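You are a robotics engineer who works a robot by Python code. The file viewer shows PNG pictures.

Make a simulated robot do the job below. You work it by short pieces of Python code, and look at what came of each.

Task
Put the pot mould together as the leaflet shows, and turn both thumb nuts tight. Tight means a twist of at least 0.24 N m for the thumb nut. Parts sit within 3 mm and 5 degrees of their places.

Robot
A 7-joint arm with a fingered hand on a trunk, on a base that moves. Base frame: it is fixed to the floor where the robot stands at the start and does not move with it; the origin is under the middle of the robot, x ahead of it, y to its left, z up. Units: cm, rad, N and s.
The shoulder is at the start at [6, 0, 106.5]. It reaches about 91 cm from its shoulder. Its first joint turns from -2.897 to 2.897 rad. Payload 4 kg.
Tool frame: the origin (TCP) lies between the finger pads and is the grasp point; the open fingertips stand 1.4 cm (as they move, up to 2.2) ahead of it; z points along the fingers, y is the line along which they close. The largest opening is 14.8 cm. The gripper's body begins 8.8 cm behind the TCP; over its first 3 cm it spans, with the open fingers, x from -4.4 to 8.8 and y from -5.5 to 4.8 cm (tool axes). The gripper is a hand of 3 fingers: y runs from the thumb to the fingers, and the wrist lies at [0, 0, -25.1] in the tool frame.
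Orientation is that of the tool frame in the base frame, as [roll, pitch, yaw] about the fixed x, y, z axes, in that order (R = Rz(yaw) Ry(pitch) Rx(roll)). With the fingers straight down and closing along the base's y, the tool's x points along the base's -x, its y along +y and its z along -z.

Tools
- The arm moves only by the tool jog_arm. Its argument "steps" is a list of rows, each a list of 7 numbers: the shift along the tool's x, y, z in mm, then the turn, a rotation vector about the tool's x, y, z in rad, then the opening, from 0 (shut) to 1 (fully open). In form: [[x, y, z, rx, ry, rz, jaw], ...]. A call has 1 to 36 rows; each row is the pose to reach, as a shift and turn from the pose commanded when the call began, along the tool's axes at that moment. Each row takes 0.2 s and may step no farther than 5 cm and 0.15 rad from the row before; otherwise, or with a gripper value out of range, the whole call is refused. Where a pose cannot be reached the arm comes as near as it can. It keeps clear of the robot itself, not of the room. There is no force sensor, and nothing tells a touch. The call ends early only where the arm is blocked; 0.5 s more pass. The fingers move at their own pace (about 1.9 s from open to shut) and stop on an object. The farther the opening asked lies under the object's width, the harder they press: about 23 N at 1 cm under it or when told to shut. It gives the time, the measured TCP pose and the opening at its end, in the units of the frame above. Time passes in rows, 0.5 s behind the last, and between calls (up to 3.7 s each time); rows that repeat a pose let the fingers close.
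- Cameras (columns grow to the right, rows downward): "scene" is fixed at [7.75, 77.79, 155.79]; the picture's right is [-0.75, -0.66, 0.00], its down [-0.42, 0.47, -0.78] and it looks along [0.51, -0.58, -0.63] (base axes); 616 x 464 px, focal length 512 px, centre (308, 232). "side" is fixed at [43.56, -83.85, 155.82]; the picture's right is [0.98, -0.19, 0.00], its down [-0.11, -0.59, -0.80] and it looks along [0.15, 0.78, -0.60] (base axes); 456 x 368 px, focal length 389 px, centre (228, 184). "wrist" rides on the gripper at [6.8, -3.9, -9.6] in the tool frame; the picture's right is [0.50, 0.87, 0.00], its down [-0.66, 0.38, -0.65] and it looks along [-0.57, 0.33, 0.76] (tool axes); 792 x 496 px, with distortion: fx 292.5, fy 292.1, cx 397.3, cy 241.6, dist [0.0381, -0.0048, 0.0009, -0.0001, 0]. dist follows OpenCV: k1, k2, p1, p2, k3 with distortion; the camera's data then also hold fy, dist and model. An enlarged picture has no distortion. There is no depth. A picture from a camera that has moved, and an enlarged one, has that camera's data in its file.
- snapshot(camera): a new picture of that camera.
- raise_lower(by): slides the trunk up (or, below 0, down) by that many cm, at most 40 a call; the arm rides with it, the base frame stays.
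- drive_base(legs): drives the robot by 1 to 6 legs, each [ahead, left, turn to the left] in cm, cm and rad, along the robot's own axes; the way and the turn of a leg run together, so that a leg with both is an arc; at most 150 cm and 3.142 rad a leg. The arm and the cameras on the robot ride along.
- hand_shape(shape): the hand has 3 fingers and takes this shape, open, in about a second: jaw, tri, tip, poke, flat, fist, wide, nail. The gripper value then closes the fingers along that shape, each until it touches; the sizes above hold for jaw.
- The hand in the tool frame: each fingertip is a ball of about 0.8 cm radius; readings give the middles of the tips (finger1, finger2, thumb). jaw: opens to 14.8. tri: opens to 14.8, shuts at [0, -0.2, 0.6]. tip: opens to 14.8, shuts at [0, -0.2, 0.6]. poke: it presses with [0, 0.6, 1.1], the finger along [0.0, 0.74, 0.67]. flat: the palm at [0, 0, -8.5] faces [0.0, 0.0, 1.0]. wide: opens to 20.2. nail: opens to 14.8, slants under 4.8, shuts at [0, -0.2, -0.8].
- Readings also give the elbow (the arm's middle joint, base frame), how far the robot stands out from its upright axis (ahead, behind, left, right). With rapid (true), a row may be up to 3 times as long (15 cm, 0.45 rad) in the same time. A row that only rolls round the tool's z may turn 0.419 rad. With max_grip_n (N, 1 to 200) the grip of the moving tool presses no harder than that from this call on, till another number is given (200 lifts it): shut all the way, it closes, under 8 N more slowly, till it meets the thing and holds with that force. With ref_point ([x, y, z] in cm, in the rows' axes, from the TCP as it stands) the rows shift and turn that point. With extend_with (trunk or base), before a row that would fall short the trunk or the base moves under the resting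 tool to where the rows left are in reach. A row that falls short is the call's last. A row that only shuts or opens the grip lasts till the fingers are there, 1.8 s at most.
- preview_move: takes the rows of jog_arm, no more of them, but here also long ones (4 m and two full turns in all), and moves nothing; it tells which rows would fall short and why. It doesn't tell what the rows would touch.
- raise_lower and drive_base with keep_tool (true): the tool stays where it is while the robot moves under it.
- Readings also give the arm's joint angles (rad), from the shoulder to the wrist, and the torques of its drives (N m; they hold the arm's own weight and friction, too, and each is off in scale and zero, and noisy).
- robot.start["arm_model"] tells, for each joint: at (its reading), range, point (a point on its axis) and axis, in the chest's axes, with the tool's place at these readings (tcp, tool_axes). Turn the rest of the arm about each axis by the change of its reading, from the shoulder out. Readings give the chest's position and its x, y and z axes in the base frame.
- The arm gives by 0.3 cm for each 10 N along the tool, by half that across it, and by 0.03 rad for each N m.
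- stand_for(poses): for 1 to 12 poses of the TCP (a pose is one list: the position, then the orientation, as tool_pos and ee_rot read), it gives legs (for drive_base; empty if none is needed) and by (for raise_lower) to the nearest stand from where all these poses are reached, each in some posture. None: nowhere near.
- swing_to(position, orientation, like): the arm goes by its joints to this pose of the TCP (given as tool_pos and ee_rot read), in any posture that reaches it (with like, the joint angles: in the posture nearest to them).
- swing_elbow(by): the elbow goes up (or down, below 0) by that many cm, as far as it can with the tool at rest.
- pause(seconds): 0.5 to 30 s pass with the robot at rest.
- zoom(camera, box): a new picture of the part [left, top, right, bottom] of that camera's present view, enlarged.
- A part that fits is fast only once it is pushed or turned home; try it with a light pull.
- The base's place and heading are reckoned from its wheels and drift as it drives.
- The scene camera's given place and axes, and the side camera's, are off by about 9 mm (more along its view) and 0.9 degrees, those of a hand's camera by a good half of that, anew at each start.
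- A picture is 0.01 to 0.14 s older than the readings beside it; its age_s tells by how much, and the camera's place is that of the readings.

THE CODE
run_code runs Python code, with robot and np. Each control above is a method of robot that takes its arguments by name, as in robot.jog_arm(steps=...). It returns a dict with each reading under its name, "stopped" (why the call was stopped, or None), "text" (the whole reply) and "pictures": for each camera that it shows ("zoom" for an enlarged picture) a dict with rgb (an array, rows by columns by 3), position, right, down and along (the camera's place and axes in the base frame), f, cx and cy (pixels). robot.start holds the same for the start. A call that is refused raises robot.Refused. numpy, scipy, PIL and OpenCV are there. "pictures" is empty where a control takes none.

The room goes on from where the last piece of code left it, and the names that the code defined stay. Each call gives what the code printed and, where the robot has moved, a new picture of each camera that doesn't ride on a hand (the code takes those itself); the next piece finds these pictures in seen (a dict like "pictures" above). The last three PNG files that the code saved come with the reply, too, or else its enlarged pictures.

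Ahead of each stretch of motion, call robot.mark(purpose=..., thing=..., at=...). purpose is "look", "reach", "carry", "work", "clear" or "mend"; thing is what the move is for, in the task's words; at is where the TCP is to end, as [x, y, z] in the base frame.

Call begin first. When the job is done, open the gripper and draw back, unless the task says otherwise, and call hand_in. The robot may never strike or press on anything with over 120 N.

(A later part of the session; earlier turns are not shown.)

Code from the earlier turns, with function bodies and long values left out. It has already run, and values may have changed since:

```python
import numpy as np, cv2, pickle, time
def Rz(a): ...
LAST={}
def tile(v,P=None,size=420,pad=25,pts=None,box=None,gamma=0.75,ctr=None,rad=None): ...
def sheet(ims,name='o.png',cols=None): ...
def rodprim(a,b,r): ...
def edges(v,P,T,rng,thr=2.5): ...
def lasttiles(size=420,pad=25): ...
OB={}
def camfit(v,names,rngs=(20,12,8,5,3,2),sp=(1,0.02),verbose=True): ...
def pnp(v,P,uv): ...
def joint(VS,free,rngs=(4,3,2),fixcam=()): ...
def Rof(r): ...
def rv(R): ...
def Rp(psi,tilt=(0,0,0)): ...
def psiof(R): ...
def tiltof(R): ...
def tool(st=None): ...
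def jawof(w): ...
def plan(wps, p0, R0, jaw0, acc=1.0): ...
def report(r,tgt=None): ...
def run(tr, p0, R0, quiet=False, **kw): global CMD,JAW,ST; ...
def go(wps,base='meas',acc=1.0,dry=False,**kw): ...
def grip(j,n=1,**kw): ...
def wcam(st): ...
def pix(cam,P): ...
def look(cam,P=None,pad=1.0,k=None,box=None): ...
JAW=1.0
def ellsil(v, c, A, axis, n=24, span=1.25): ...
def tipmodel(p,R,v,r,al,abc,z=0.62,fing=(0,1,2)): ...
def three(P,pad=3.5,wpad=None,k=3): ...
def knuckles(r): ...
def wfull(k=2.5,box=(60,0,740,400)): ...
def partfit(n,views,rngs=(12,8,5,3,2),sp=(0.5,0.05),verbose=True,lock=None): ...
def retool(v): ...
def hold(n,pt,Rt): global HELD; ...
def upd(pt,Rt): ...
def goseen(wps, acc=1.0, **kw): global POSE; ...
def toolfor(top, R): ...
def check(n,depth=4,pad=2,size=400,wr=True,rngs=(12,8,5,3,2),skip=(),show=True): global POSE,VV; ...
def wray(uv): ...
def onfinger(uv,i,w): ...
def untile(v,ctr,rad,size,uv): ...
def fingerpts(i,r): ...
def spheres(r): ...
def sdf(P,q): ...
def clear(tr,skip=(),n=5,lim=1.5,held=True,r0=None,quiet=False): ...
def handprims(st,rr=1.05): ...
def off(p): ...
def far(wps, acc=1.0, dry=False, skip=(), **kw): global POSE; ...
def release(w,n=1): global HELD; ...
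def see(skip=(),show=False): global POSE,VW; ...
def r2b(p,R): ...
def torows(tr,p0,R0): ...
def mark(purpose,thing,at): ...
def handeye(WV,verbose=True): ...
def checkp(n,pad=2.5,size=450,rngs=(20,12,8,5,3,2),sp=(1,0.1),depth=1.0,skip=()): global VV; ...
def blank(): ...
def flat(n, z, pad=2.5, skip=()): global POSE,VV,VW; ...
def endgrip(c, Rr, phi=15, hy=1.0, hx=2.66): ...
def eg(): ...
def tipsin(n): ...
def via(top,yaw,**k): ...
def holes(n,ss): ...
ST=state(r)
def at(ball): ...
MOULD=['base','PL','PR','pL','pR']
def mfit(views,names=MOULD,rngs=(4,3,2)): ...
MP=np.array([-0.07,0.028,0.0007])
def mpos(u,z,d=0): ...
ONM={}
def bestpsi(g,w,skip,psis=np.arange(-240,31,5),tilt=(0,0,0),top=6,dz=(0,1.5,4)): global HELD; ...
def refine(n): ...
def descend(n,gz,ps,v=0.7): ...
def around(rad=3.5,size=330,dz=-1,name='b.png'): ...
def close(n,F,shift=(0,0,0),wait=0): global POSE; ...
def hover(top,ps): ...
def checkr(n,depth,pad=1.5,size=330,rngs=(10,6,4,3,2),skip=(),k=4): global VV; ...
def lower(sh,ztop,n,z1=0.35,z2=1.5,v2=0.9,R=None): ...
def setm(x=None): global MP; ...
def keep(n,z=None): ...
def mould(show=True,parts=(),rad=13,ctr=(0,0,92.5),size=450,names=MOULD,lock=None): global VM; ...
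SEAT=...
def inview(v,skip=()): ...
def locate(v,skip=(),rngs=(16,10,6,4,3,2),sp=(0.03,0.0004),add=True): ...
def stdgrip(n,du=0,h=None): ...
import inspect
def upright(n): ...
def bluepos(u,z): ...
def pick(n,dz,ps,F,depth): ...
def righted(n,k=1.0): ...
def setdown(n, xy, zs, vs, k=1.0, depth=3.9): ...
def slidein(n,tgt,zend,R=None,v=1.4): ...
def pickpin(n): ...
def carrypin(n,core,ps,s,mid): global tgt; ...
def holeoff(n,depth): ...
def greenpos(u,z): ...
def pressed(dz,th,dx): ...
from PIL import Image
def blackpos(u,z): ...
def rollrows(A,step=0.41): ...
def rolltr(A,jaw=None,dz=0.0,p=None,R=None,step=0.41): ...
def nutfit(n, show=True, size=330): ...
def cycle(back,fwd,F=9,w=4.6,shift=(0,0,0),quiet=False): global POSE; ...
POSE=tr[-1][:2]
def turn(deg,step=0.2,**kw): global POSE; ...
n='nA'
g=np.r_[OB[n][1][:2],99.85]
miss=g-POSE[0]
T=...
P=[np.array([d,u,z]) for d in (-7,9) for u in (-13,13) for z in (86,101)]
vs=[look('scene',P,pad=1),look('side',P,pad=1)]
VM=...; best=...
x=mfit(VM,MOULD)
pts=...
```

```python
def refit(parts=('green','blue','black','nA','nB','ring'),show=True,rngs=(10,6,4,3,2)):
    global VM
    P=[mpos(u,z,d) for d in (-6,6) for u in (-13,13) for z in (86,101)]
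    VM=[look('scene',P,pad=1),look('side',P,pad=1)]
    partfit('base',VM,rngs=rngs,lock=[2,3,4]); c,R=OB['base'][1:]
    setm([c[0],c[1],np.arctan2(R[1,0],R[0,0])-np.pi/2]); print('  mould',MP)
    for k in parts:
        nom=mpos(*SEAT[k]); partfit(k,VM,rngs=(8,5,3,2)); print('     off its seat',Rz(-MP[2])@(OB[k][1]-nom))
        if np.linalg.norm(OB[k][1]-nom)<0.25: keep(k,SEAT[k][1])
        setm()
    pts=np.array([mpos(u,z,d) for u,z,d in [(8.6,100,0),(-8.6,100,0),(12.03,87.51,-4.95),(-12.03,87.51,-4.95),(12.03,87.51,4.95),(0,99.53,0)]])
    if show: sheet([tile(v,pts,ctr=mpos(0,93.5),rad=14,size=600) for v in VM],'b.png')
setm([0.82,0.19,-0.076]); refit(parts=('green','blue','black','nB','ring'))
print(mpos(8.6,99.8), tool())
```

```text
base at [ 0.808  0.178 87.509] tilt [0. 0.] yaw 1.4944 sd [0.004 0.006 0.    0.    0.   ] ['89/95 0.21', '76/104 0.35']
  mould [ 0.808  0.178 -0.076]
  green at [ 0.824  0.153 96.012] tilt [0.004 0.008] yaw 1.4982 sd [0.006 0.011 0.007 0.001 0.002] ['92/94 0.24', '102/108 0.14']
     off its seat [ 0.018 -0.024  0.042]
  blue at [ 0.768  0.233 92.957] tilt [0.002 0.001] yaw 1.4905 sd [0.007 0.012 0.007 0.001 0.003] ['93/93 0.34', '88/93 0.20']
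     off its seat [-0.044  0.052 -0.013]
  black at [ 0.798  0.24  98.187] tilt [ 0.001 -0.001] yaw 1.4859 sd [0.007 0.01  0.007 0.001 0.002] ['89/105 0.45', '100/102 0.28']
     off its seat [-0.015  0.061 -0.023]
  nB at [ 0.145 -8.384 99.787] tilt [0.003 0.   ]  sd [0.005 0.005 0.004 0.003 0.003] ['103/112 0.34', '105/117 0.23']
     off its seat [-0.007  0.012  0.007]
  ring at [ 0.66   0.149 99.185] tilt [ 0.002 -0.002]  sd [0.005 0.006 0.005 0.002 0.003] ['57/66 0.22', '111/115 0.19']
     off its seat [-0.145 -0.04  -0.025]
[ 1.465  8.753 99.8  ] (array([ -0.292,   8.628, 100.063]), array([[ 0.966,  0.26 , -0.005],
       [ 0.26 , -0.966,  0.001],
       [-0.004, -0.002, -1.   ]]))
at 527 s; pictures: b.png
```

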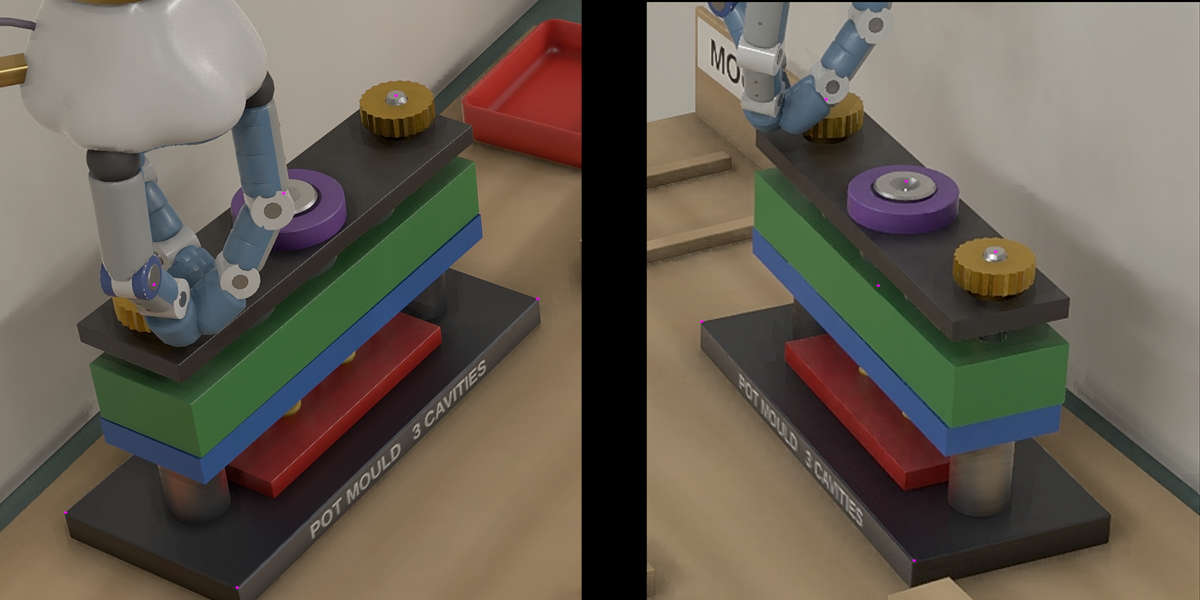

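```python
p0=POSE[0].copy(); g=mpos(8.6,99.8); OB['nA'][1]=g.copy(); OB['nA'][2]=np.eye(3)
mark('mend','thumb nut',g)
wp=[dict(p=p0+[-0.8,0.05,1.0],v=0.7,r=0.3),dict(p=p0+[-0.7,0.05,2.8],v=1.0,r=0.4),dict(p=g+[0,0,2.6],R=Rp(-122),jaw=jawof(4.6),v=1)]
tr=plan(wp,POSE[0],POSE[1],JAW,1.0)
print([(np.round(t[0],1).tolist(),round(psiof(t[1])),round(t[2],2)) for t in tr])
goseen(wp)
print(ST['fingertips'],ST['joint torques'])
refit(parts=('black','nA','nB','ring'))
see(); print(POSE[0]-OB['nA'][1])
```

```text
[([-0.2, 8.5, 100.3], -165, np.float64(0.0)), ([-0.5, 8.6, 100.8], -165, np.float64(0.0)), ([-0.5, 8.6, 101.7], -165, np.float64(0.0)), ([-0.4, 8.6, 102.5], -165, np.float64(0.0)), ([-0.2, 8.6, 102.6], -158, 0.31), ([0.2, 8.6, 102.6], -150, 0.31), ([0.5, 8.7, 102.5], -143, 0.31), ([0.9, 8.7, 102.5], -135, 0.31), ([1.2, 8.7, 102.4], -128, 0.31), ([1.4, 8.7, 102.4], -123, 0.31), ([1.5, 8.8, 102.4], -122, 0.31)]
t=529.3 tcp [  1.49    8.743 102.516] psi -122.00 tilt [-0.002 -0.002] w=4.61 q7=0.33 | off cmd [0.147 0.048 0.097] [0.    0.002 0.003]
[[2.65, 1.5, 0.61], [-2.73, 1.59, 0.58], [0.02, -3.12, 0.63]] [-0.71, -13.91, -6.68, -4.17, 0.15, -0.04, -0.06]
  base at [ 0.81   0.178 87.509] tilt [0. 0.] yaw 1.4943 sd [0.004 0.006 0.    0.    0.   ] ['88/94 0.20', '78/104 0.34']
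  mould [ 0.81   0.178 -0.077]
  black at [ 0.799  0.241 98.189] tilt [-0.    -0.002] yaw 1.4856 sd [0.006 0.008 0.006 0.001 0.002] ['94/103 0.44', '103/109 0.23']
     off its seat [-0.016  0.062 -0.021]
  nA at [ 1.476  8.759 99.812] tilt [0.001 0.   ]  sd [0.006 0.006 0.004 0.004 0.004] ['69/75 0.36', '89/98 0.16']
     off its seat [0.008 0.007 0.012]
  nB at [ 0.144 -8.381 99.81 ] tilt [0.002 0.   ]  sd [0.005 0.005 0.004 0.003 0.003] ['100/112 0.33', '105/116 0.26']
     off its seat [-0.01   0.015  0.03 ]
  ring at [ 0.664  0.155 99.189] tilt [-0.002 -0.003]  sd [0.005 0.005 0.004 0.002 0.002] ['102/109 0.18', '110/115 0.24']
     off its seat [-0.144 -0.034 -0.021]
  seen tcp [  1.449   8.704 102.425] psi -121.89 tilt [-0.003 -0.002] | minus reading [-0.041 -0.039 -0.09 ] [-0.001  0.     0.002] minus cmd [0.106 0.009 0.007] inl 506/621 0.35 sd 0.007
[-0.027 -0.055  2.625]
at 529 s; pictures: scene, side, b.png
```

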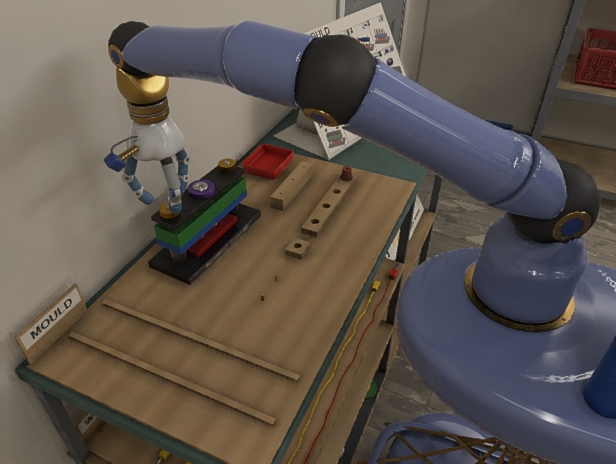

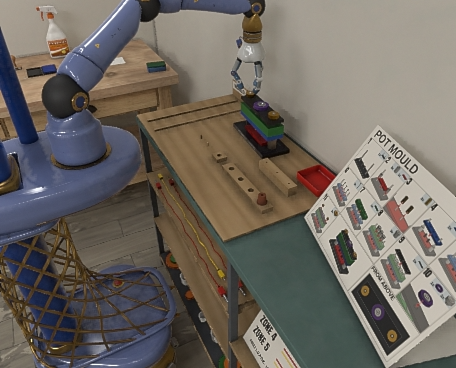

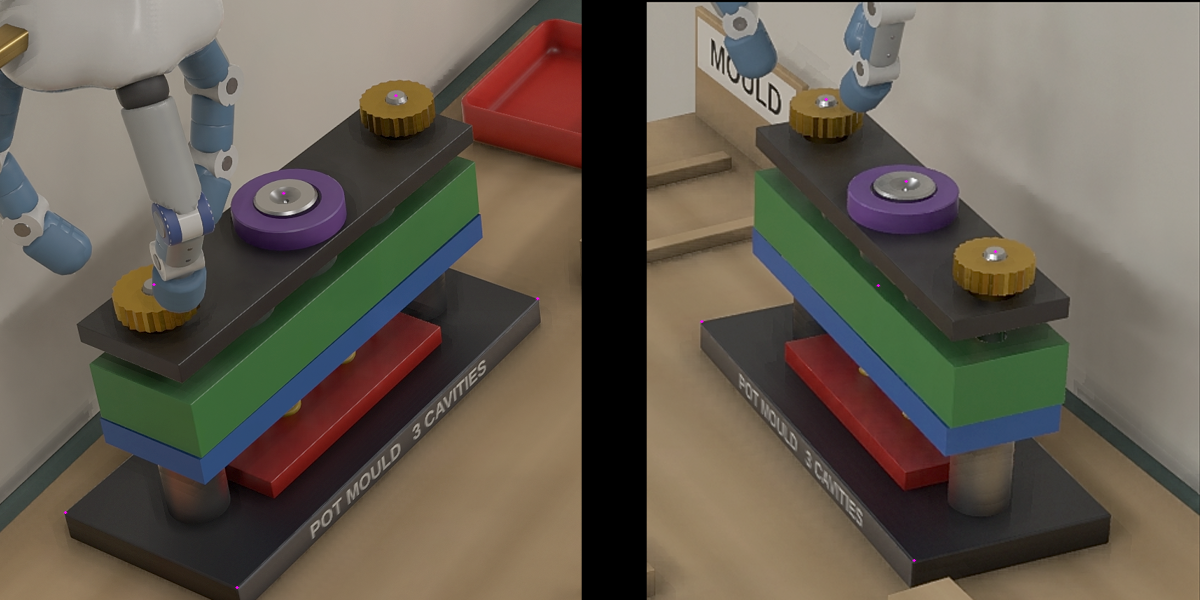

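```python
c=OB['nB'][1]; now=[look('scene',P,pad=1),look('side',P,pad=1)]
sheet([tile(v,ctr=c-[0,0,0.7],rad=2.3,size=340) for v in (vs[0],now[0],vs[1],now[1])],'b.png')
for V_ in (vs,now,now):
    OB['nB'][1]=np.r_[c[:2],99.79]; OB['nB'][2]=np.eye(3); partfit('nB',V_,rngs=(3,2),lock=[3,4])
for k in range(2):
    V_=[look('scene',[c],pad=3),look('side',[c],pad=3)]; partfit('nB',V_,rngs=(3,2),lock=[3,4])
setm()
```

```text
nB at [ 0.146 -8.383 99.786] tilt [ 0. -0.]  sd [0.005 0.005 0.004 0.    0.   ] ['105/114 0.32', '106/117 0.27']
  nB at [ 0.145 -8.379 99.808] tilt [0. 0.]  sd [0.005 0.005 0.004 0.    0.   ] ['101/113 0.34', '106/116 0.27']
  nB at [ 0.145 -8.379 99.808] tilt [0. 0.]  sd [0.005 0.005 0.004 0.    0.   ] ['101/113 0.34', '106/116 0.27']
  nB at [ 0.142 -8.383 99.811] tilt [0. 0.]  sd [0.005 0.005 0.004 0.    0.   ] ['100/114 0.35', '106/116 0.28']
  nB at [ 0.144 -8.382 99.81 ] tilt [0. 0.]  sd [0.005 0.005 0.004 0.    0.   ] ['99/111 0.33', '106/117 0.29']
at 529 s; pictures: b.png
```

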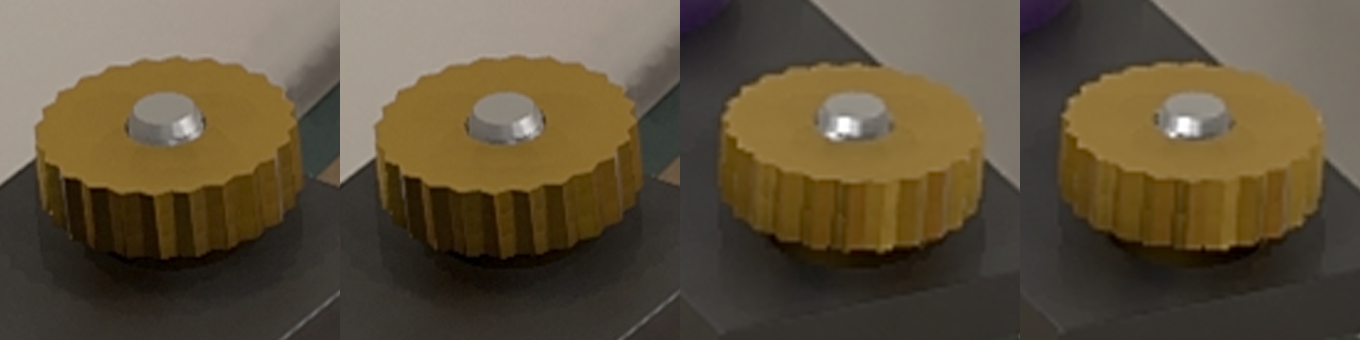

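```python
from scipy.ndimage import map_coordinates
def phase(v,c,N=24):
    th=np.radians(np.arange(0,360,1.0)); rr=np.linspace(1.58,1.80,8)
    Pn=(c[None,None]+np.stack([rr[:,None]*np.cos(th),rr[:,None]*np.sin(th),0*rr[:,None]*th],-1)).reshape(-1,3)
    uv=np.asarray(v.proj(Pn))[:,:2]; im=v.img.astype(float); y=(im[...,0]-im[...,2]) if im.ndim==3 else im
    s=map_coordinates(y,[uv[:,1],uv[:,0]],order=1).reshape(8,-1).mean(0)
    d=(c-v.pos)[:2]; a=np.arctan2(d[1],d[0]); wgt=np.clip(np.cos(th-a),0,None)**2
    s=s-np.convolve(np.r_[s[-15:],s,s[:15]],np.ones(15)/15,'same')[15:-15]
    return s*wgt,th
def teeth(vs_,c,N=24):
    out=[]
    for v in vs_:
        s,th=phase(v,c); z=(s*np.exp(1j*N*th)).sum(); out.append((round(np.degrees(np.angle(z))/N,1),round(abs(z))))
    return out
s,th=phase(now[0],OB['nB'][1]); print([(N,round(abs((s*np.exp(1j*N*th)).sum()))) for N in range(18,32)])
def nuts(names=('nA','nB')):
    for k in names:
        c=OB[k][1].copy(); V_=[look('scene',[c],pad=3),look('side',[c],pad=3)]; OB[k][2]=np.eye(3)
        partfit(k,V_,rngs=(6,4,3,2),lock=[3,4],verbose=False); print('   ',k,OB[k][1],[len(r) for r in LAST['rr']],teeth(V_,OB[k][1]))
    blank()
print(teeth(vs,np.array([0.146,-8.383,99.786])))
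nuts()
mark('look','thumb nuts',POSE[0]); r=robot.pause(seconds=2.0); print(r['time_s'])
nuts()
```

```text
[(18, 6), (19, 8), (20, 11), (21, 9), (22, 75), (23, 173), (24, 250), (25, 254), (26, 181), (27, 80), (28, 8), (29, 21), (30, 16), (31, 10)]
[(np.float64(-3.3), 349), (np.float64(-3.2), 221)]
    nA [ 1.479  8.76  99.81 ] [76, 98] [(np.float64(-4.4), 320), (np.float64(-4.0), 142)]
    nB [ 0.143 -8.382 99.811] [116, 116] [(np.float64(-3.4), 327), (np.float64(-3.3), 223)]
531.3
    nA [ 1.478  8.76  99.811] [75, 98] [(np.float64(-4.2), 318), (np.float64(-2.7), 106)]
    nB [ 0.142 -8.384 99.811] [112, 116] [(np.float64(-3.3), 333), (np.float64(-3.3), 222)]
at 531 s; pictures: scene, side, b.png
```

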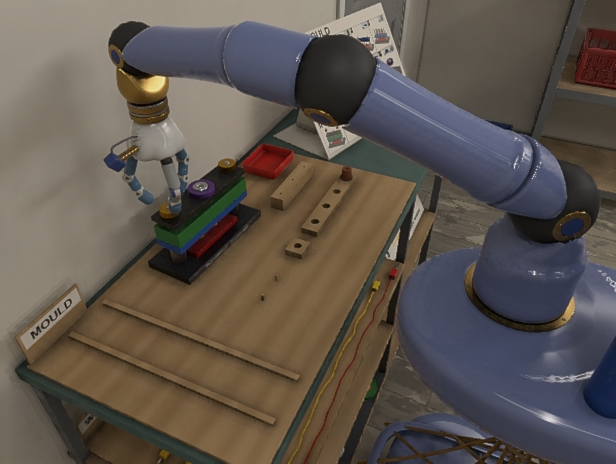

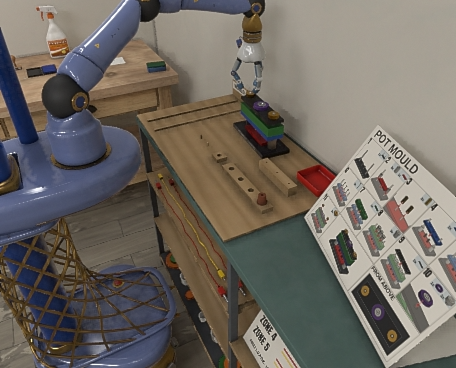

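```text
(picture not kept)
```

```python
n='nA'; g=np.r_[OB[n][1][:2],99.78]
mark('mend','thumb nut',g)
goseen([dict(p=g+[0,0,2.0],R=Rp(-122),v=0.6,r=0.2),dict(p=g,v=0.8)])
see(); miss=g-POSE[0]; print('miss',miss,ST['joint torques'])
T0=np.array(ST['joint torques'])
```

```text
t=532.7 tcp [ 1.35   8.77  99.759] psi -122.12 tilt [-0.002 -0.002] w=4.61 q7=0.32 | off cmd [-0.028  0.018 -0.014] [-0.002  0.     0.002]
  seen tcp [ 1.386  8.747 99.862] psi -122.00 tilt [-0.002 -0.002] | minus reading [ 0.036 -0.023  0.103] [-0.    -0.001  0.002] minus cmd [ 0.008 -0.005  0.089] inl 431/566 0.44 sd 0.006
miss [ 0.092  0.013 -0.082] [-0.59, -14.1, -6.76, -4.09, 0.06, -0.04, -0.06]
at 533 s; pictures: scene, side, 2797_zoom.png, 2798_zoom.png, 2799_zoom.png
```

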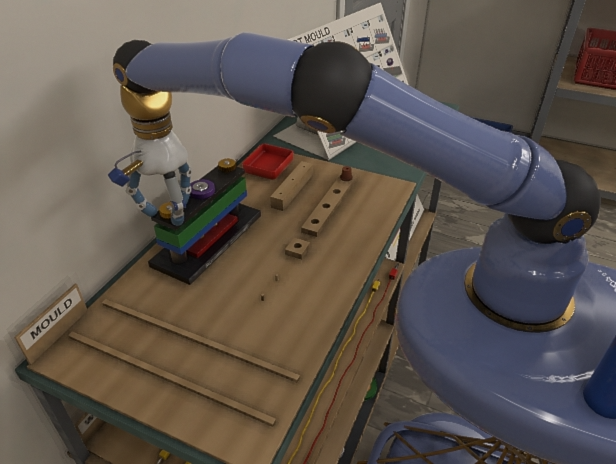

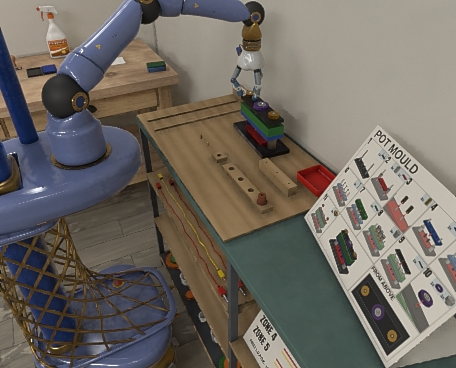

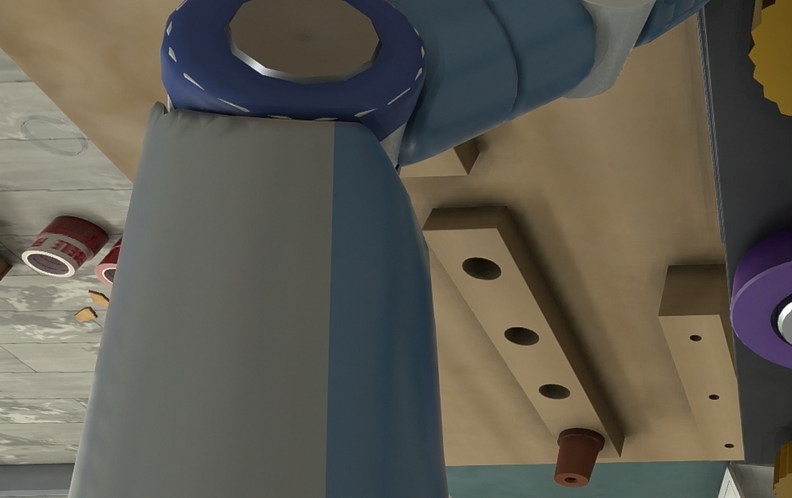

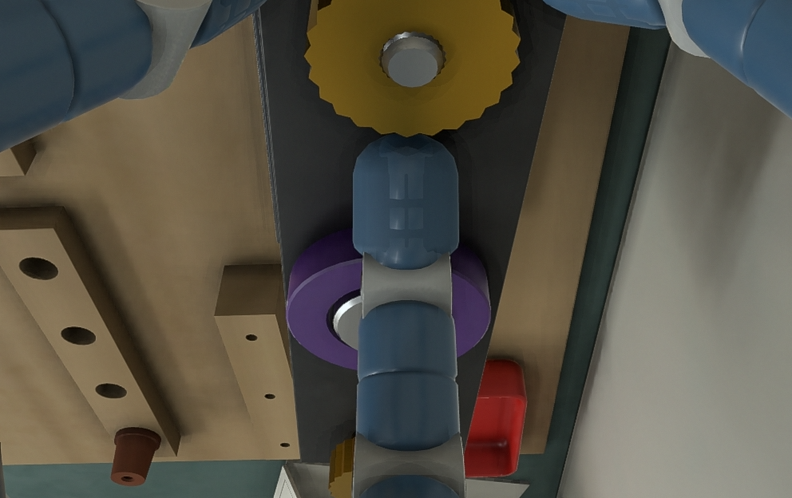

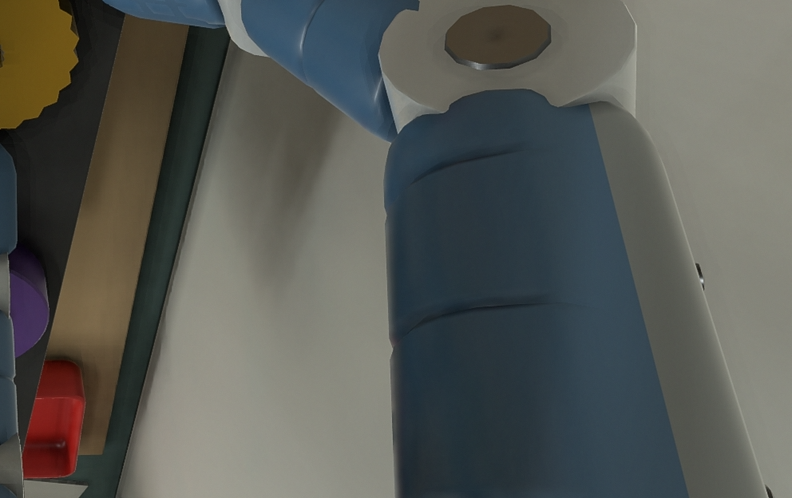

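```python
def tipsok():
    t=np.array(ST['fingertips']); r=np.hypot(t[:,0],t[:,1]); a=(np.degrees(np.arctan2(t[:,1],t[:,0]))-[30,150,-90]+180)%360-180
    d=np.array(ST['joint torques'])-T0; print('     r',np.round(r,2),'ang',np.round(a),'z',t[:,2],'dT',np.round(d,2))
    return r.min()>1.8 and np.abs(a).max()<20 and t[:,2].min()>0.3 and abs(d[0])<4 and np.hypot(d[4],d[5])<1.8
p,R=POSE; q=p+[0.09,0.01,-0.12]
mark('work','thumb nut',q)
run([(q,R,JAW),(q,R,jawof(2.0)),(q,R,jawof(2.0))],p,R,max_grip_n=18); POSE=(q,R)
ok=tipsok(); nuts(('nA',))
for i in range(4):
    if not ok: break
    T=turn(12); ok=tipsok(); nuts(('nA',))
    if T>0.32: break
nuts(('nB',))
```

```text
t=534.0 tcp [ 1.531  8.74  99.648] psi -122.12 tilt [-0.002 -0.002] w=2.91 q7=0.32 | off cmd [ 0.062 -0.022 -0.005] [-0.002  0.     0.002]
     r [2.18 2.2  2.18] ang [ 1. -1.  3.] z [0.58 0.55 0.49] dT [-0.39 -0.54  0.18 -0.28  0.2   0.16  0.01]
    nA [ 1.48   8.753 99.791] [50, 70] [(np.float64(-5.9), 316), (np.float64(-6.4), 42)]
  t 535.2 psi -134.0 T7 0.18 [-2.57, -14.69, -6.55, -5.18, 1.1, 0.22, 0.18] [[2.01, 0.9, 0.6], [-1.6, 1.33, 0.43], [0.1, -2.18, 0.49]] q7 0.51
     r [2.2  2.08 2.18] ang [ -6. -10.   3.] z [0.6  0.43 0.49] dT [-1.98 -0.59  0.21 -1.09  1.04  0.26  0.24]
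    nA [ 1.478  8.755 99.791] [43, 50] [(np.float64(-3.9), 168), (np.float64(-4.2), 95)]
  t 536.3 psi -146.0 T7 0.2 [0.16, -14.0, -7.06, -2.88, -0.37, 1.08, 0.2] [[1.95, 0.75, 0.51], [-1.67, 1.51, 0.61], [-0.02, -2.09, 0.49]] q7 0.71
     r [2.09 2.25 2.09] ang [ -9. -12.  -1.] z [0.51 0.61 0.49] dT [ 0.75  0.1  -0.3   1.21 -0.43  1.12  0.26]
    nA [ 1.493  8.713 99.768] [40, 34] [(np.float64(-5.1), 425), (np.float64(-4.5), 202)]
  t 537.4 psi -158.0 T7 0.01 [-2.43, -14.67, -6.72, -5.15, 1.06, -0.39, 0.01] [[0.13, 1.98, 0.12], [-2.12, -0.23, 0.29], [0.05, -2.34, 0.5]] q7 0.904
     r [1.98 2.13 2.34] ang [56. 36.  1.] z [0.12 0.29 0.5 ] dT [-1.84 -0.57  0.04 -1.06  1.   -0.35  0.07]
    nA [ 1.476  8.783 99.789] [50, 29] [(np.float64(0.7), 35), (np.float64(3.0), 44)]
    nB [ 0.134 -8.382 99.78 ] [115, 117] [(np.float64(-3.1), 324), (np.float64(-3.3), 204)]
at 537 s; pictures: scene, side, b.png
```

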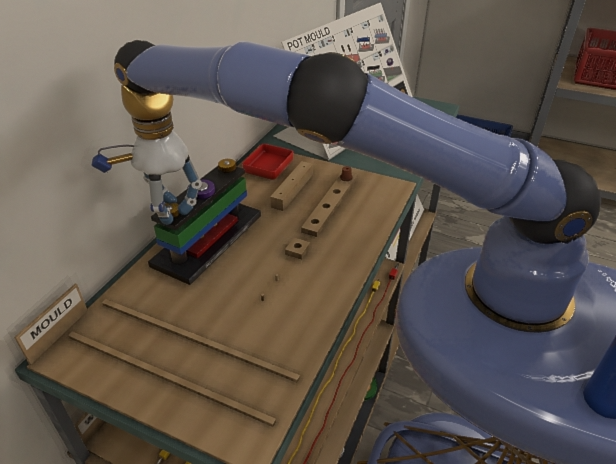

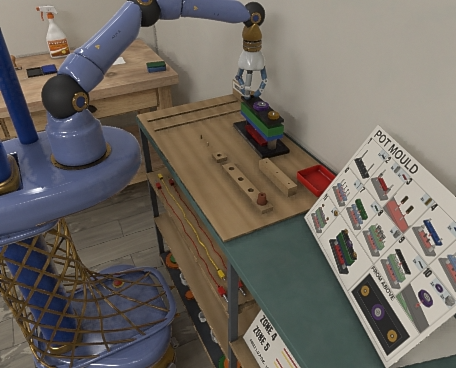

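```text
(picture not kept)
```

```python
p,R=POSE; j=jawof(4.6)
mark('mend','thumb nut',p)
tr=[(p,R,j)]+rolltr(-np.radians(42),j,step=0.3)
run(tr,p,R); POSE=tr[-1][:2]; PC=POSE
T0=np.array(ST['joint torques']); tipsok()
setm(); nuts(); see(); print('miss',OB['nA'][1]-POSE[0]); blank()
```

```text
t=539.6 tcp [ 1.488  8.773 99.779] psi -116.16 tilt [ 0.001 -0.004] w=4.49 q7=0.22 | off cmd [0.019 0.011 0.126] [ 0.    -0.002  0.002]
     r [3.13 3.11 3.09] ang [-0. -0. -0.] z [0.61 0.56 0.59] dT [0. 0. 0. 0. 0. 0. 0.]
    nA [ 1.479  8.768 99.808] [84, 102] [(np.float64(-7.0), 426), (np.float64(-7.3), 107)]
    nB [ 0.138 -8.38  99.811] [113, 117] [(np.float64(-3.3), 303), (np.float64(-3.0), 207)]
  seen tcp [ 1.479  8.729 99.787] psi -116.01 tilt [ 0.001 -0.005] | minus reading [-0.009 -0.045  0.007] [ 0.    -0.     0.002] minus cmd [ 0.01  -0.033  0.134] inl 424/574 0.45 sd 0.005
miss [0.001 0.039 0.021]
at 540 s; pictures: scene, side, b.png
```

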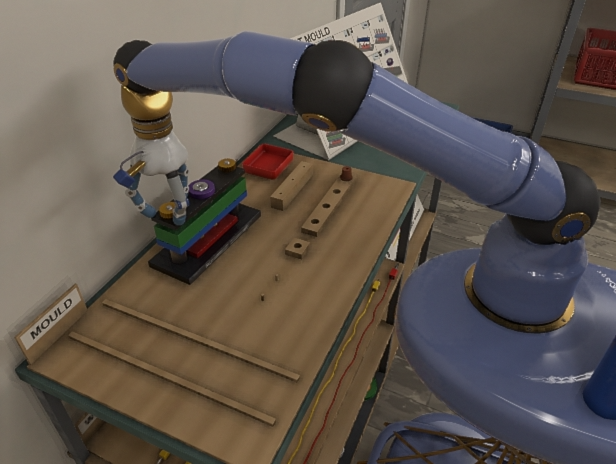

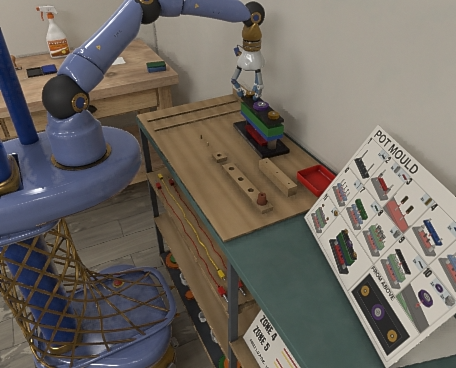

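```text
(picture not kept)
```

```python
p,R=POSE; j=jawof(1.6)
mark('work','thumb nut',p)
run([(p,R,j),(p,R,j)],p,R,max_grip_n=25)
ok=tipsok()
for i in range(5):
    if not ok: break
    T=turn(12 if i==0 else 7); ok=tipsok()
    if T>0.32: break
nuts()
```

```text
t=541.3 tcp [ 1.388  8.717 99.628] psi -116.50 tilt [ 0.002 -0.002] w=3.03 q7=0.23 | off cmd [-0.08  -0.045 -0.025] [ 0.001 -0.    -0.004]
     r [2.23 2.12 2.12] ang [-1.  1.  0.] z [0.47 0.65 0.43] dT [-0.02 -2.2  -1.27 -1.75  0.   -0.2  -0.08]
  t 542.4 psi -128.0 T7 0.02 [-0.77, -16.02, -7.85, -6.18, 0.81, -0.51, 0.02] [[2.15, 0.77, 0.48], [-1.67, 1.38, 0.53], [0.01, -2.12, 0.43]] q7 0.412
     r [2.28 2.17 2.12] ang [-10. -10.   0.] z [0.48 0.53 0.43] dT [-0.26 -2.32 -1.49 -1.9   0.61 -0.55  0.03]
  t 543.3 psi -135.0 T7 0.19 [-0.83, -16.26, -8.02, -6.35, 1.11, -0.72, 0.19] [[2.01, 0.64, 0.48], [-1.62, 1.39, 0.53], [0.01, -2.12, 0.43]] q7 0.522
     r [2.11 2.13 2.12] ang [-12. -11.   0.] z [0.48 0.53 0.43] dT [-0.32 -2.56 -1.66 -2.07  0.91 -0.76  0.2 ]
  t 544.2 psi -142.0 T7 0.2 [0.96, -14.53, -8.4, -3.86, -0.34, 0.65, 0.2] [[1.81, 0.7, 0.47], [-1.76, 1.42, 0.59], [0.01, -2.12, 0.43]] q7 0.639
     r [1.94 2.26 2.12] ang [-9. -9.  0.] z [0.47 0.59 0.43] dT [ 1.47 -0.83 -2.04  0.42 -0.54  0.61  0.21]
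  t 545.1 psi -149.0 T7 0.39 [0.56, -14.27, -8.35, -2.52, -0.56, 0.82, 0.39] [[1.71, 0.85, 0.33], [-1.76, 1.42, 0.59], [-0.03, -2.14, 0.5]] q7 0.75
     r [1.91 2.26 2.14] ang [-4. -9. -1.] z [0.33 0.59 0.5 ] dT [ 1.07 -0.57 -1.99  1.76 -0.76  0.78  0.4 ]
    nA [ 1.51   8.686 99.748] [43, 36] [(np.float64(6.7), 271), (np.float64(4.0), 160)]
    nB [ 0.127 -8.384 99.78 ] [113, 117] [(np.float64(-3.2), 329), (np.float64(-3.3), 197)]
at 545 s; pictures: scene, side, b.png
```

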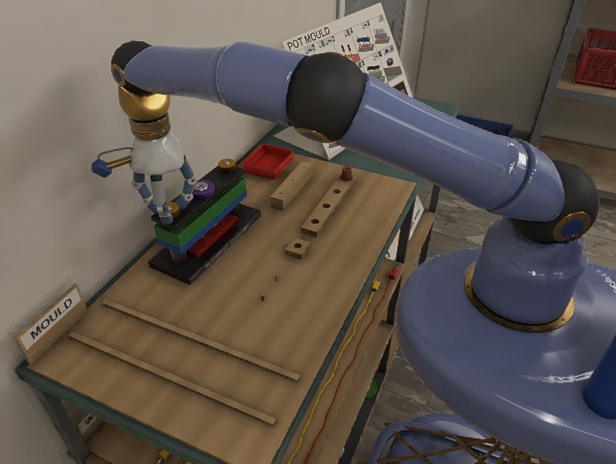

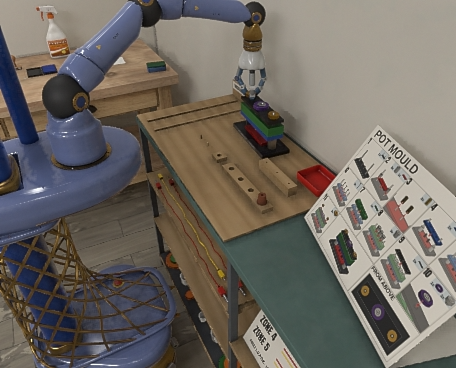

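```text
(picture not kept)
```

```python
p,R=POSE; j=jawof(3.5)
mark('mend','pot mould',p+[-1.6,-0.2,0])
tr=[(p,R,j)]+plan([dict(p=p+[-1.65,-0.25,0.05],v=0.4)],p,R,j,1.0)
run(tr,p,R); POSE=tr[-1][:2]
tipsok()
setm([0.15,0.05,-0.005]); refit(parts=('nA','nB'),rngs=(16,10,6,4,3,2))
```

```text
t=547.4 tcp [ 0.366  8.771 99.962] psi -148.93 tilt [ 0.004 -0.013] w=3.68 q7=0.73 | off cmd [0.548 0.252 0.254] [ 0.003 -0.011  0.006]
     r [3.17 2.58 2.32] ang [-6. -6.  1.] z [0.65 0.61 0.53] dT [ 2.37  2.14 -0.95  5.03 -3.13  2.73  0.  ]
  base at [ 0.248  0.247 87.509] tilt [ 0. -0.] yaw 1.5480 sd [0.008 0.01  0.    0.    0.   ] ['26/55 1.09', '36/66 0.98']
  mould [ 0.248  0.247 -0.023]
  nA at [ 0.702  8.723 99.875] tilt [0.07  0.027]  sd [0.014 0.013 0.012 0.008 0.016] ['14/24 0.67', '14/25 0.78']
     off its seat [ 0.261 -0.117  0.075]
  nB at [ 0.124 -8.383 99.776] tilt [ 0.002 -0.001]  sd [0.005 0.005 0.004 0.003 0.003] ['106/115 0.29', '102/116 0.25']
     off its seat [ 0.072 -0.031 -0.004]
at 547 s; pictures: scene, side, b.png
```

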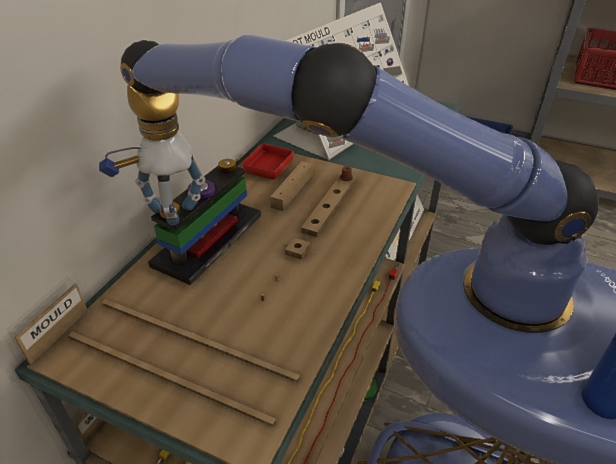

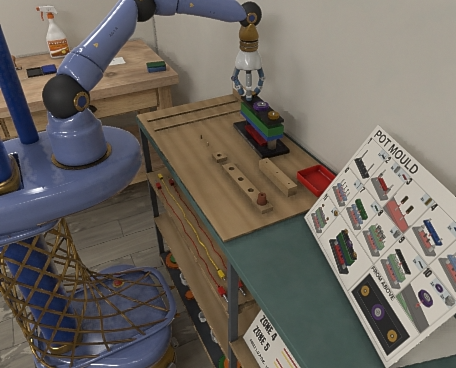

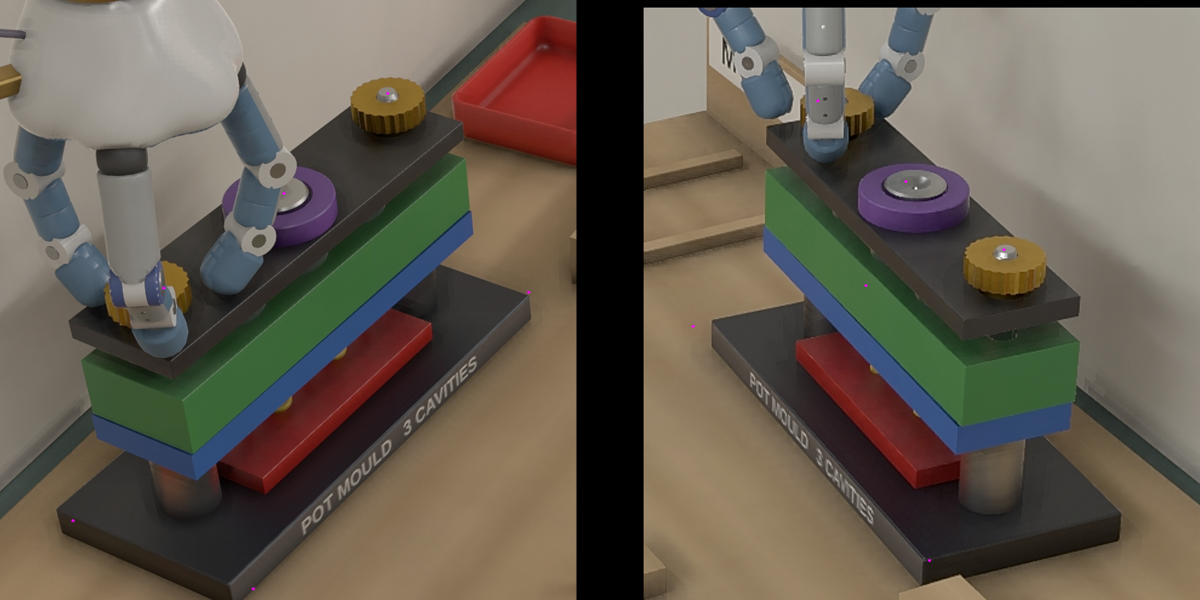

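```python
ONM['nB']=(-8.6,99.79,0,0.0); ONM['nA']=(8.6,99.8,0,0.0)
setm([0.78,0.18,-0.074]); refit(parts=('green','blue','black','nA','nB'))
```

```text
base at [ 0.782  0.182 87.509] tilt [0. 0.] yaw 1.4949 sd [0.004 0.006 0.    0.    0.   ] ['88/95 0.21', '79/101 0.26']
  mould [ 0.782  0.182 -0.076]
  green at [ 0.799  0.153 96.   ] tilt [0.004 0.007] yaw 1.4986 sd [0.006 0.011 0.006 0.001 0.002] ['92/95 0.24', '105/110 0.15']
     off its seat [ 0.019 -0.027  0.03 ]
  blue at [ 0.746  0.231 92.943] tilt [0.002 0.001] yaw 1.4910 sd [0.007 0.012 0.007 0.001 0.003] ['92/93 0.37', '91/93 0.21']
     off its seat [-0.04   0.047 -0.027]
  black at [ 0.788  0.243 98.17 ] tilt [0.001 0.001] yaw 1.4849 sd [0.006 0.009 0.006 0.001 0.002] ['80/101 0.45', '101/105 0.25']
     off its seat [ 0.001  0.062 -0.04 ]
  nA at [ 1.447  8.734 99.772] tilt [-0.01  -0.027]  sd [0.012 0.011 0.008 0.009 0.013] ['24/34 0.65', '37/44 0.27']
     off its seat [ 0.015 -0.022 -0.028]
  nB at [ 0.123 -8.382 99.777] tilt [ 0.002 -0.001]  sd [0.005 0.005 0.004 0.003 0.003] ['106/116 0.29', '108/117 0.23']
     off its seat [-0.008  0.011 -0.003]
at 547 s; pictures: b.png
```

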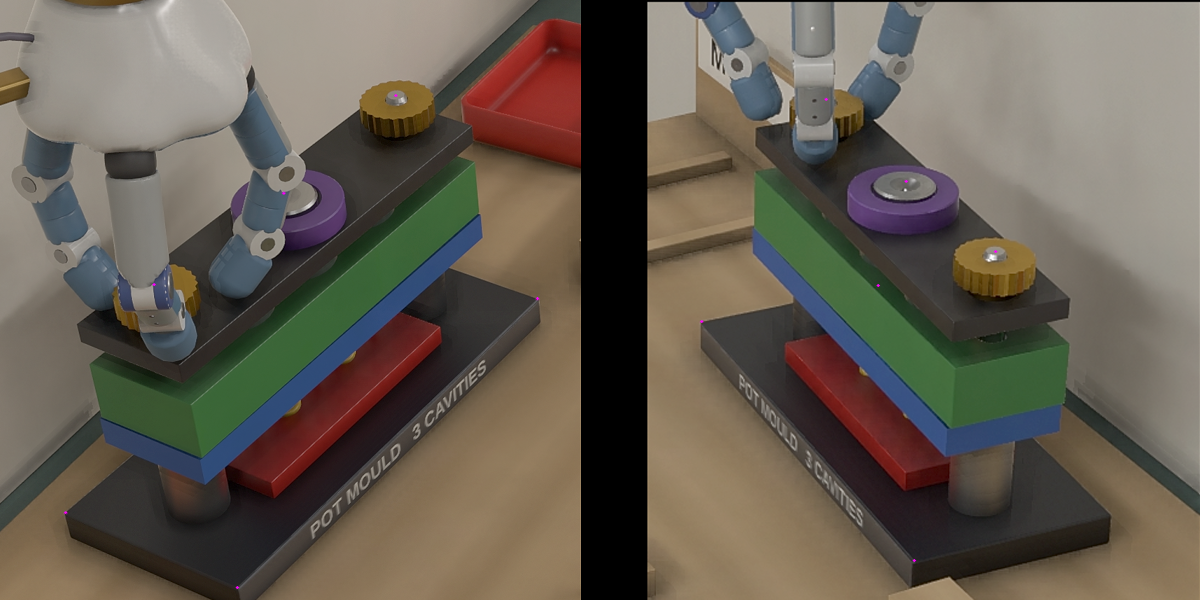

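```python
p,R=POSE
end=np.array([-17,6,113.0])
mark('clear','thumb nut',end)
q=p+[1.55,0.22,0.1]
wp=[dict(p=q,jaw=jawof(5.2),v=0.6,r=0.1),dict(p=q+[0,0,3.5],jaw=jawof(5.6),v=1.5,r=1.2),dict(p=q+[-4,-0.5,9],R=Rp(-135),jaw=jawof(8),r=3,v=3),dict(p=end,R=Rp(-100),jaw=jawof(10),v=4)]
tr=plan(wp,p,R,JAW,1.0); print([(np.round(t[0],1).tolist(),round(psiof(t[1])),round(float(t[2]),2)) for t in tr])
clear(tr[3:])
```

```text
[([0.4, 8.6, 99.9], -149, 0.35), ([0.9, 8.6, 99.9], -149, 0.35), ([1.4, 8.7, 100.1], -149, 0.38), ([1.4, 8.7, 101.3], -149, 0.38), ([1.3, 8.7, 102.8], -149, 0.38), ([0.8, 8.6, 104.2], -147, 0.54), ([-0.6, 8.5, 106.2], -142, 0.54), ([-2.5, 8.2, 108.2], -136, 0.54), ([-5.1, 7.8, 109.6], -129, 0.68), ([-8.3, 7.3, 110.5], -121, 0.68), ([-11.5, 6.8, 111.4], -113, 0.68), ([-14.1, 6.4, 112.2], -107, 0.68), ([-15.8, 6.2, 112.7], -103, 0.68), ([-16.6, 6.1, 112.9], -101, 0.68), ([-16.9, 6.0, 113.0], -100, 0.68), ([-17.0, 6.0, 113.0], -100, 0.68)]
  clear (13 rows): ['nA 1.28 f0.0@0']
at 547 s; pictures: none, as the robot has not moved
```

```python
goseen(wp)
print(ST['fingertips'],ST['joint torques'])
SEAT.update(nA=(8.6,99.81),nB=(-8.6,99.81),black=(0,98.2),ring=(0,99.2),bush=(0,99.52))
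setm(); refit(parts=('red','spA','spB','blue','green','black','ring','bush','nA','nB'))
```

```text
t=551.6 tcp [-16.868   6.048 112.932] psi -100.23 tilt [-0.002  0.   ] w=9.77 q7=0.02 | off cmd [ 0.12  -0.068  0.019] [-0.002 -0.002  0.   ]
[[4.95, 2.86, 0.6], [-5.07, 2.88, 0.56], [-0.01, -5.84, 0.58]] [-0.04, -6.23, -3.82, -5.19, 0.13, -0.03, -0.05]
  base at [ 0.778  0.183 87.509] tilt [0. 0.] yaw 1.4960 sd [0.004 0.006 0.    0.    0.   ] ['89/95 0.22', '78/103 0.33']
  mould [ 0.778  0.183 -0.075]
  red at [ 0.818  0.205 88.569] tilt [-0.002 -0.03 ] yaw -1.6473 sd [0.007 0.01  0.013 0.001 0.006] ['79/80 0.15', '82/83 0.17']
     off its seat [0.038 0.025 0.059]
  spA at [ 0.172 -8.466 91.499] tilt [0.005 0.017]  sd [0.038 0.052 0.012 0.022 0.014] ['9/10 0.10', '36/37 0.18']
     off its seat [ 0.042 -0.07  -0.021]
  spB at [ 1.501  8.783 91.481] tilt [-0.01   0.013]  sd [0.05  0.052 0.027 0.02  0.019] ['26/27 0.25', '4/8 0.63']
     off its seat [ 0.078  0.03  -0.039]
  blue at [ 0.737  0.239 92.951] tilt [0.002 0.002] yaw 1.4920 sd [0.007 0.012 0.007 0.001 0.003] ['91/93 0.34', '90/93 0.20']
     off its seat [-0.045  0.052 -0.019]
  green at [ 0.792  0.16  96.005] tilt [0.003 0.007] yaw 1.4997 sd [0.006 0.011 0.007 0.001 0.002] ['92/93 0.23', '104/110 0.17']
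     off its seat [ 0.015 -0.021  0.035]
  black at [ 0.765  0.248 98.19 ] tilt [-0.    -0.002] yaw 1.4875 sd [0.006 0.008 0.006 0.001 0.001] ['95/104 0.45', '106/109 0.24']
     off its seat [-0.018  0.064 -0.01 ]
  ring at [ 0.633  0.17  99.189] tilt [-0.002 -0.003]  sd [0.005 0.005 0.004 0.002 0.002] ['105/111 0.18', '109/115 0.24']
     off its seat [-0.144 -0.024 -0.011]
  bush at [ 0.583  0.36  99.571] tilt [ 0.023 -0.01 ]  sd [0.009 0.011 0.009 0.011 0.011] ['39/43 0.21', '12/36 1.28']
     off its seat [-0.207  0.162  0.051]
  nA at [ 1.434  8.762 99.805] tilt [-0.004 -0.   ]  sd [0.005 0.005 0.004 0.003 0.003] ['99/118 0.46', '103/113 0.13']
     off its seat [ 0.013  0.004 -0.005]
  nB at [ 0.11  -8.383 99.815] tilt [0.007 0.005]  sd [0.007 0.008 0.006 0.005 0.005] ['19/20 0.51', '110/118 0.16']
     off its seat [-0.026  0.008  0.005]
at 552 s; pictures: scene, side, b.png
```

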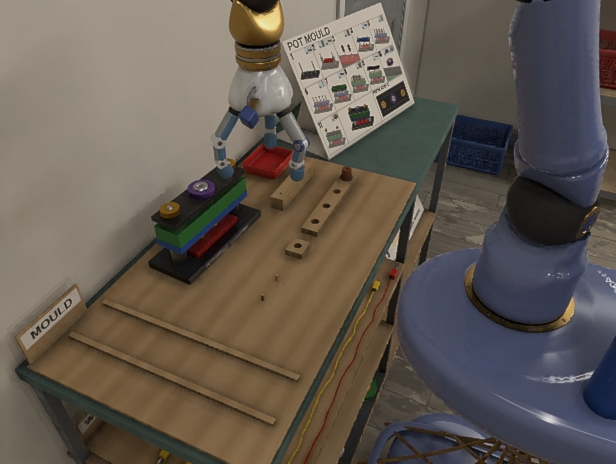

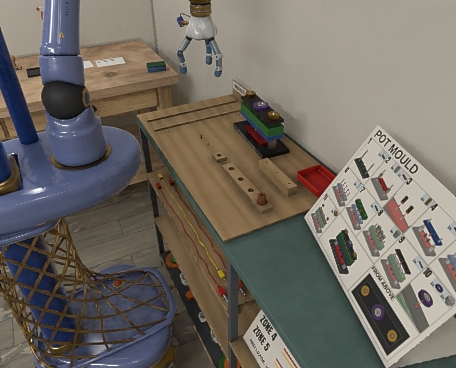

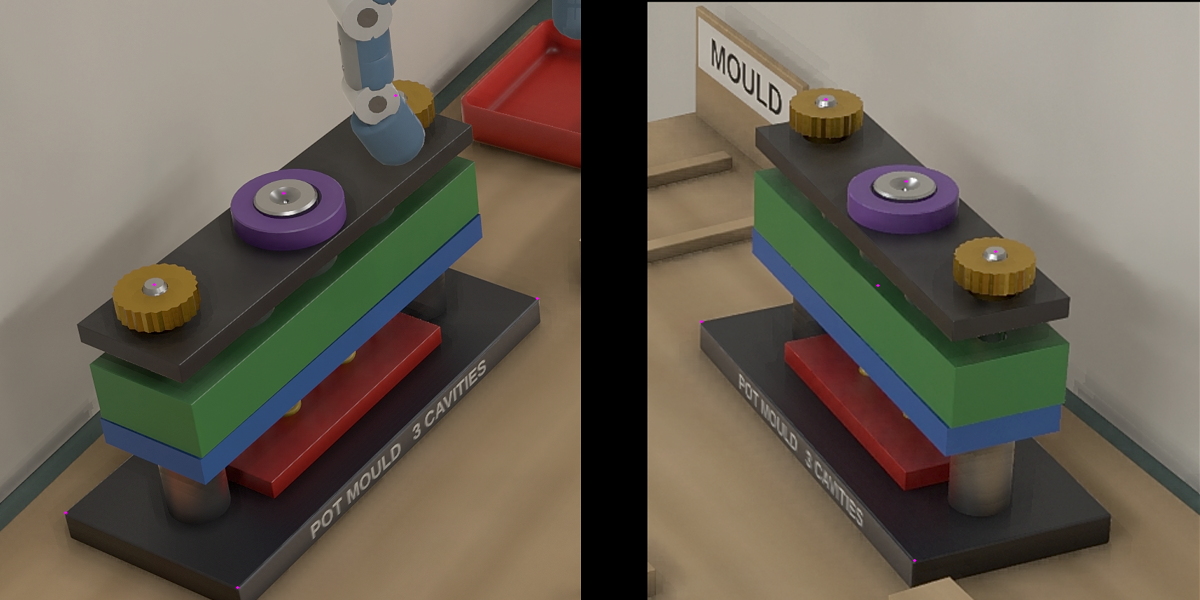

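```python
OB['bush'][1]=np.r_[OB['ring'][1][:2]+[0.03,0],99.5]; OB['bush'][2]=np.eye(3)
c=OB['bush'][1].copy(); V_=[look('scene',[c],pad=3.2),look('side',[c],pad=3.2)]
partfit('bush',V_,rngs=(3,2),lock=[3,4]); print(Rz(-MP[2])@(OB['bush'][1]-mpos(0,99.5)))
t1=[tile(v,LAST['model'](LAST['x'],v)[0][m[2]],400,ctr=c,rad=3) for v,m in zip(V_,LAST['M'])]
pc=OB['pot'][1].copy(); V2=look('side',[pc,OB['tray'][1]],pad=7)
sheet(t1+[tile(V2,np.array([pc,OB['tray'][1]]),400,ctr=(pc+OB['tray'][1])/2,rad=16)],'b.png')
nuts(); sheet(t1+[tile(V2,np.array([pc,OB['tray'][1]]),400,ctr=(pc+OB['tray'][1])/2,rad=16)],'b.png')
```

```text
bush at [ 0.721  0.186 99.425] tilt [-0.  0.]  sd [0.007 0.007 0.006 0.    0.   ] ['41/42 0.15', '39/41 0.18']
[-0.057 -0.001 -0.075]
    nA [ 1.432  8.764 99.805] [118, 113] [(np.float64(-7.1), 411), (np.float64(7.4), 117)]
    nB [ 0.109 -8.388 99.816] [21, 118] [(np.float64(-4.6), 40), (np.float64(-3.5), 211)]
at 552 s; pictures: b.png
```

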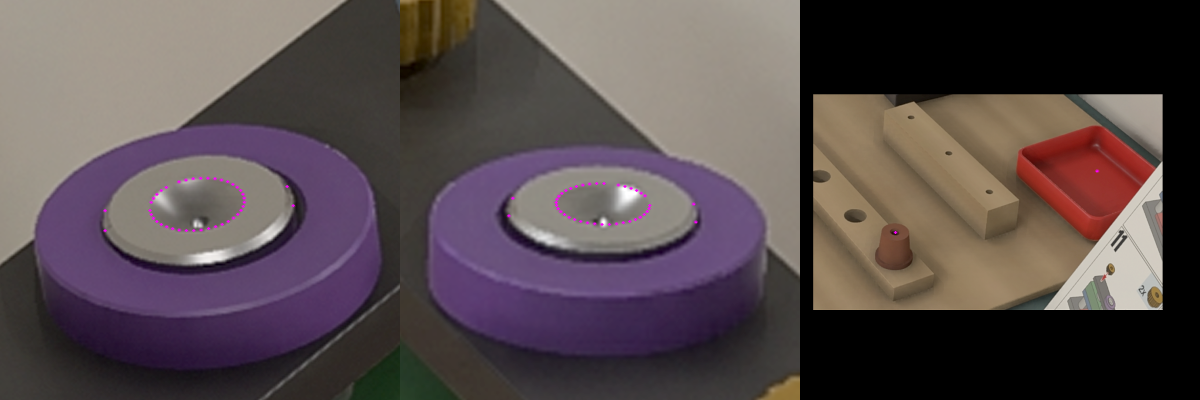

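Request:
hand_in()

```text
Handed in.
```

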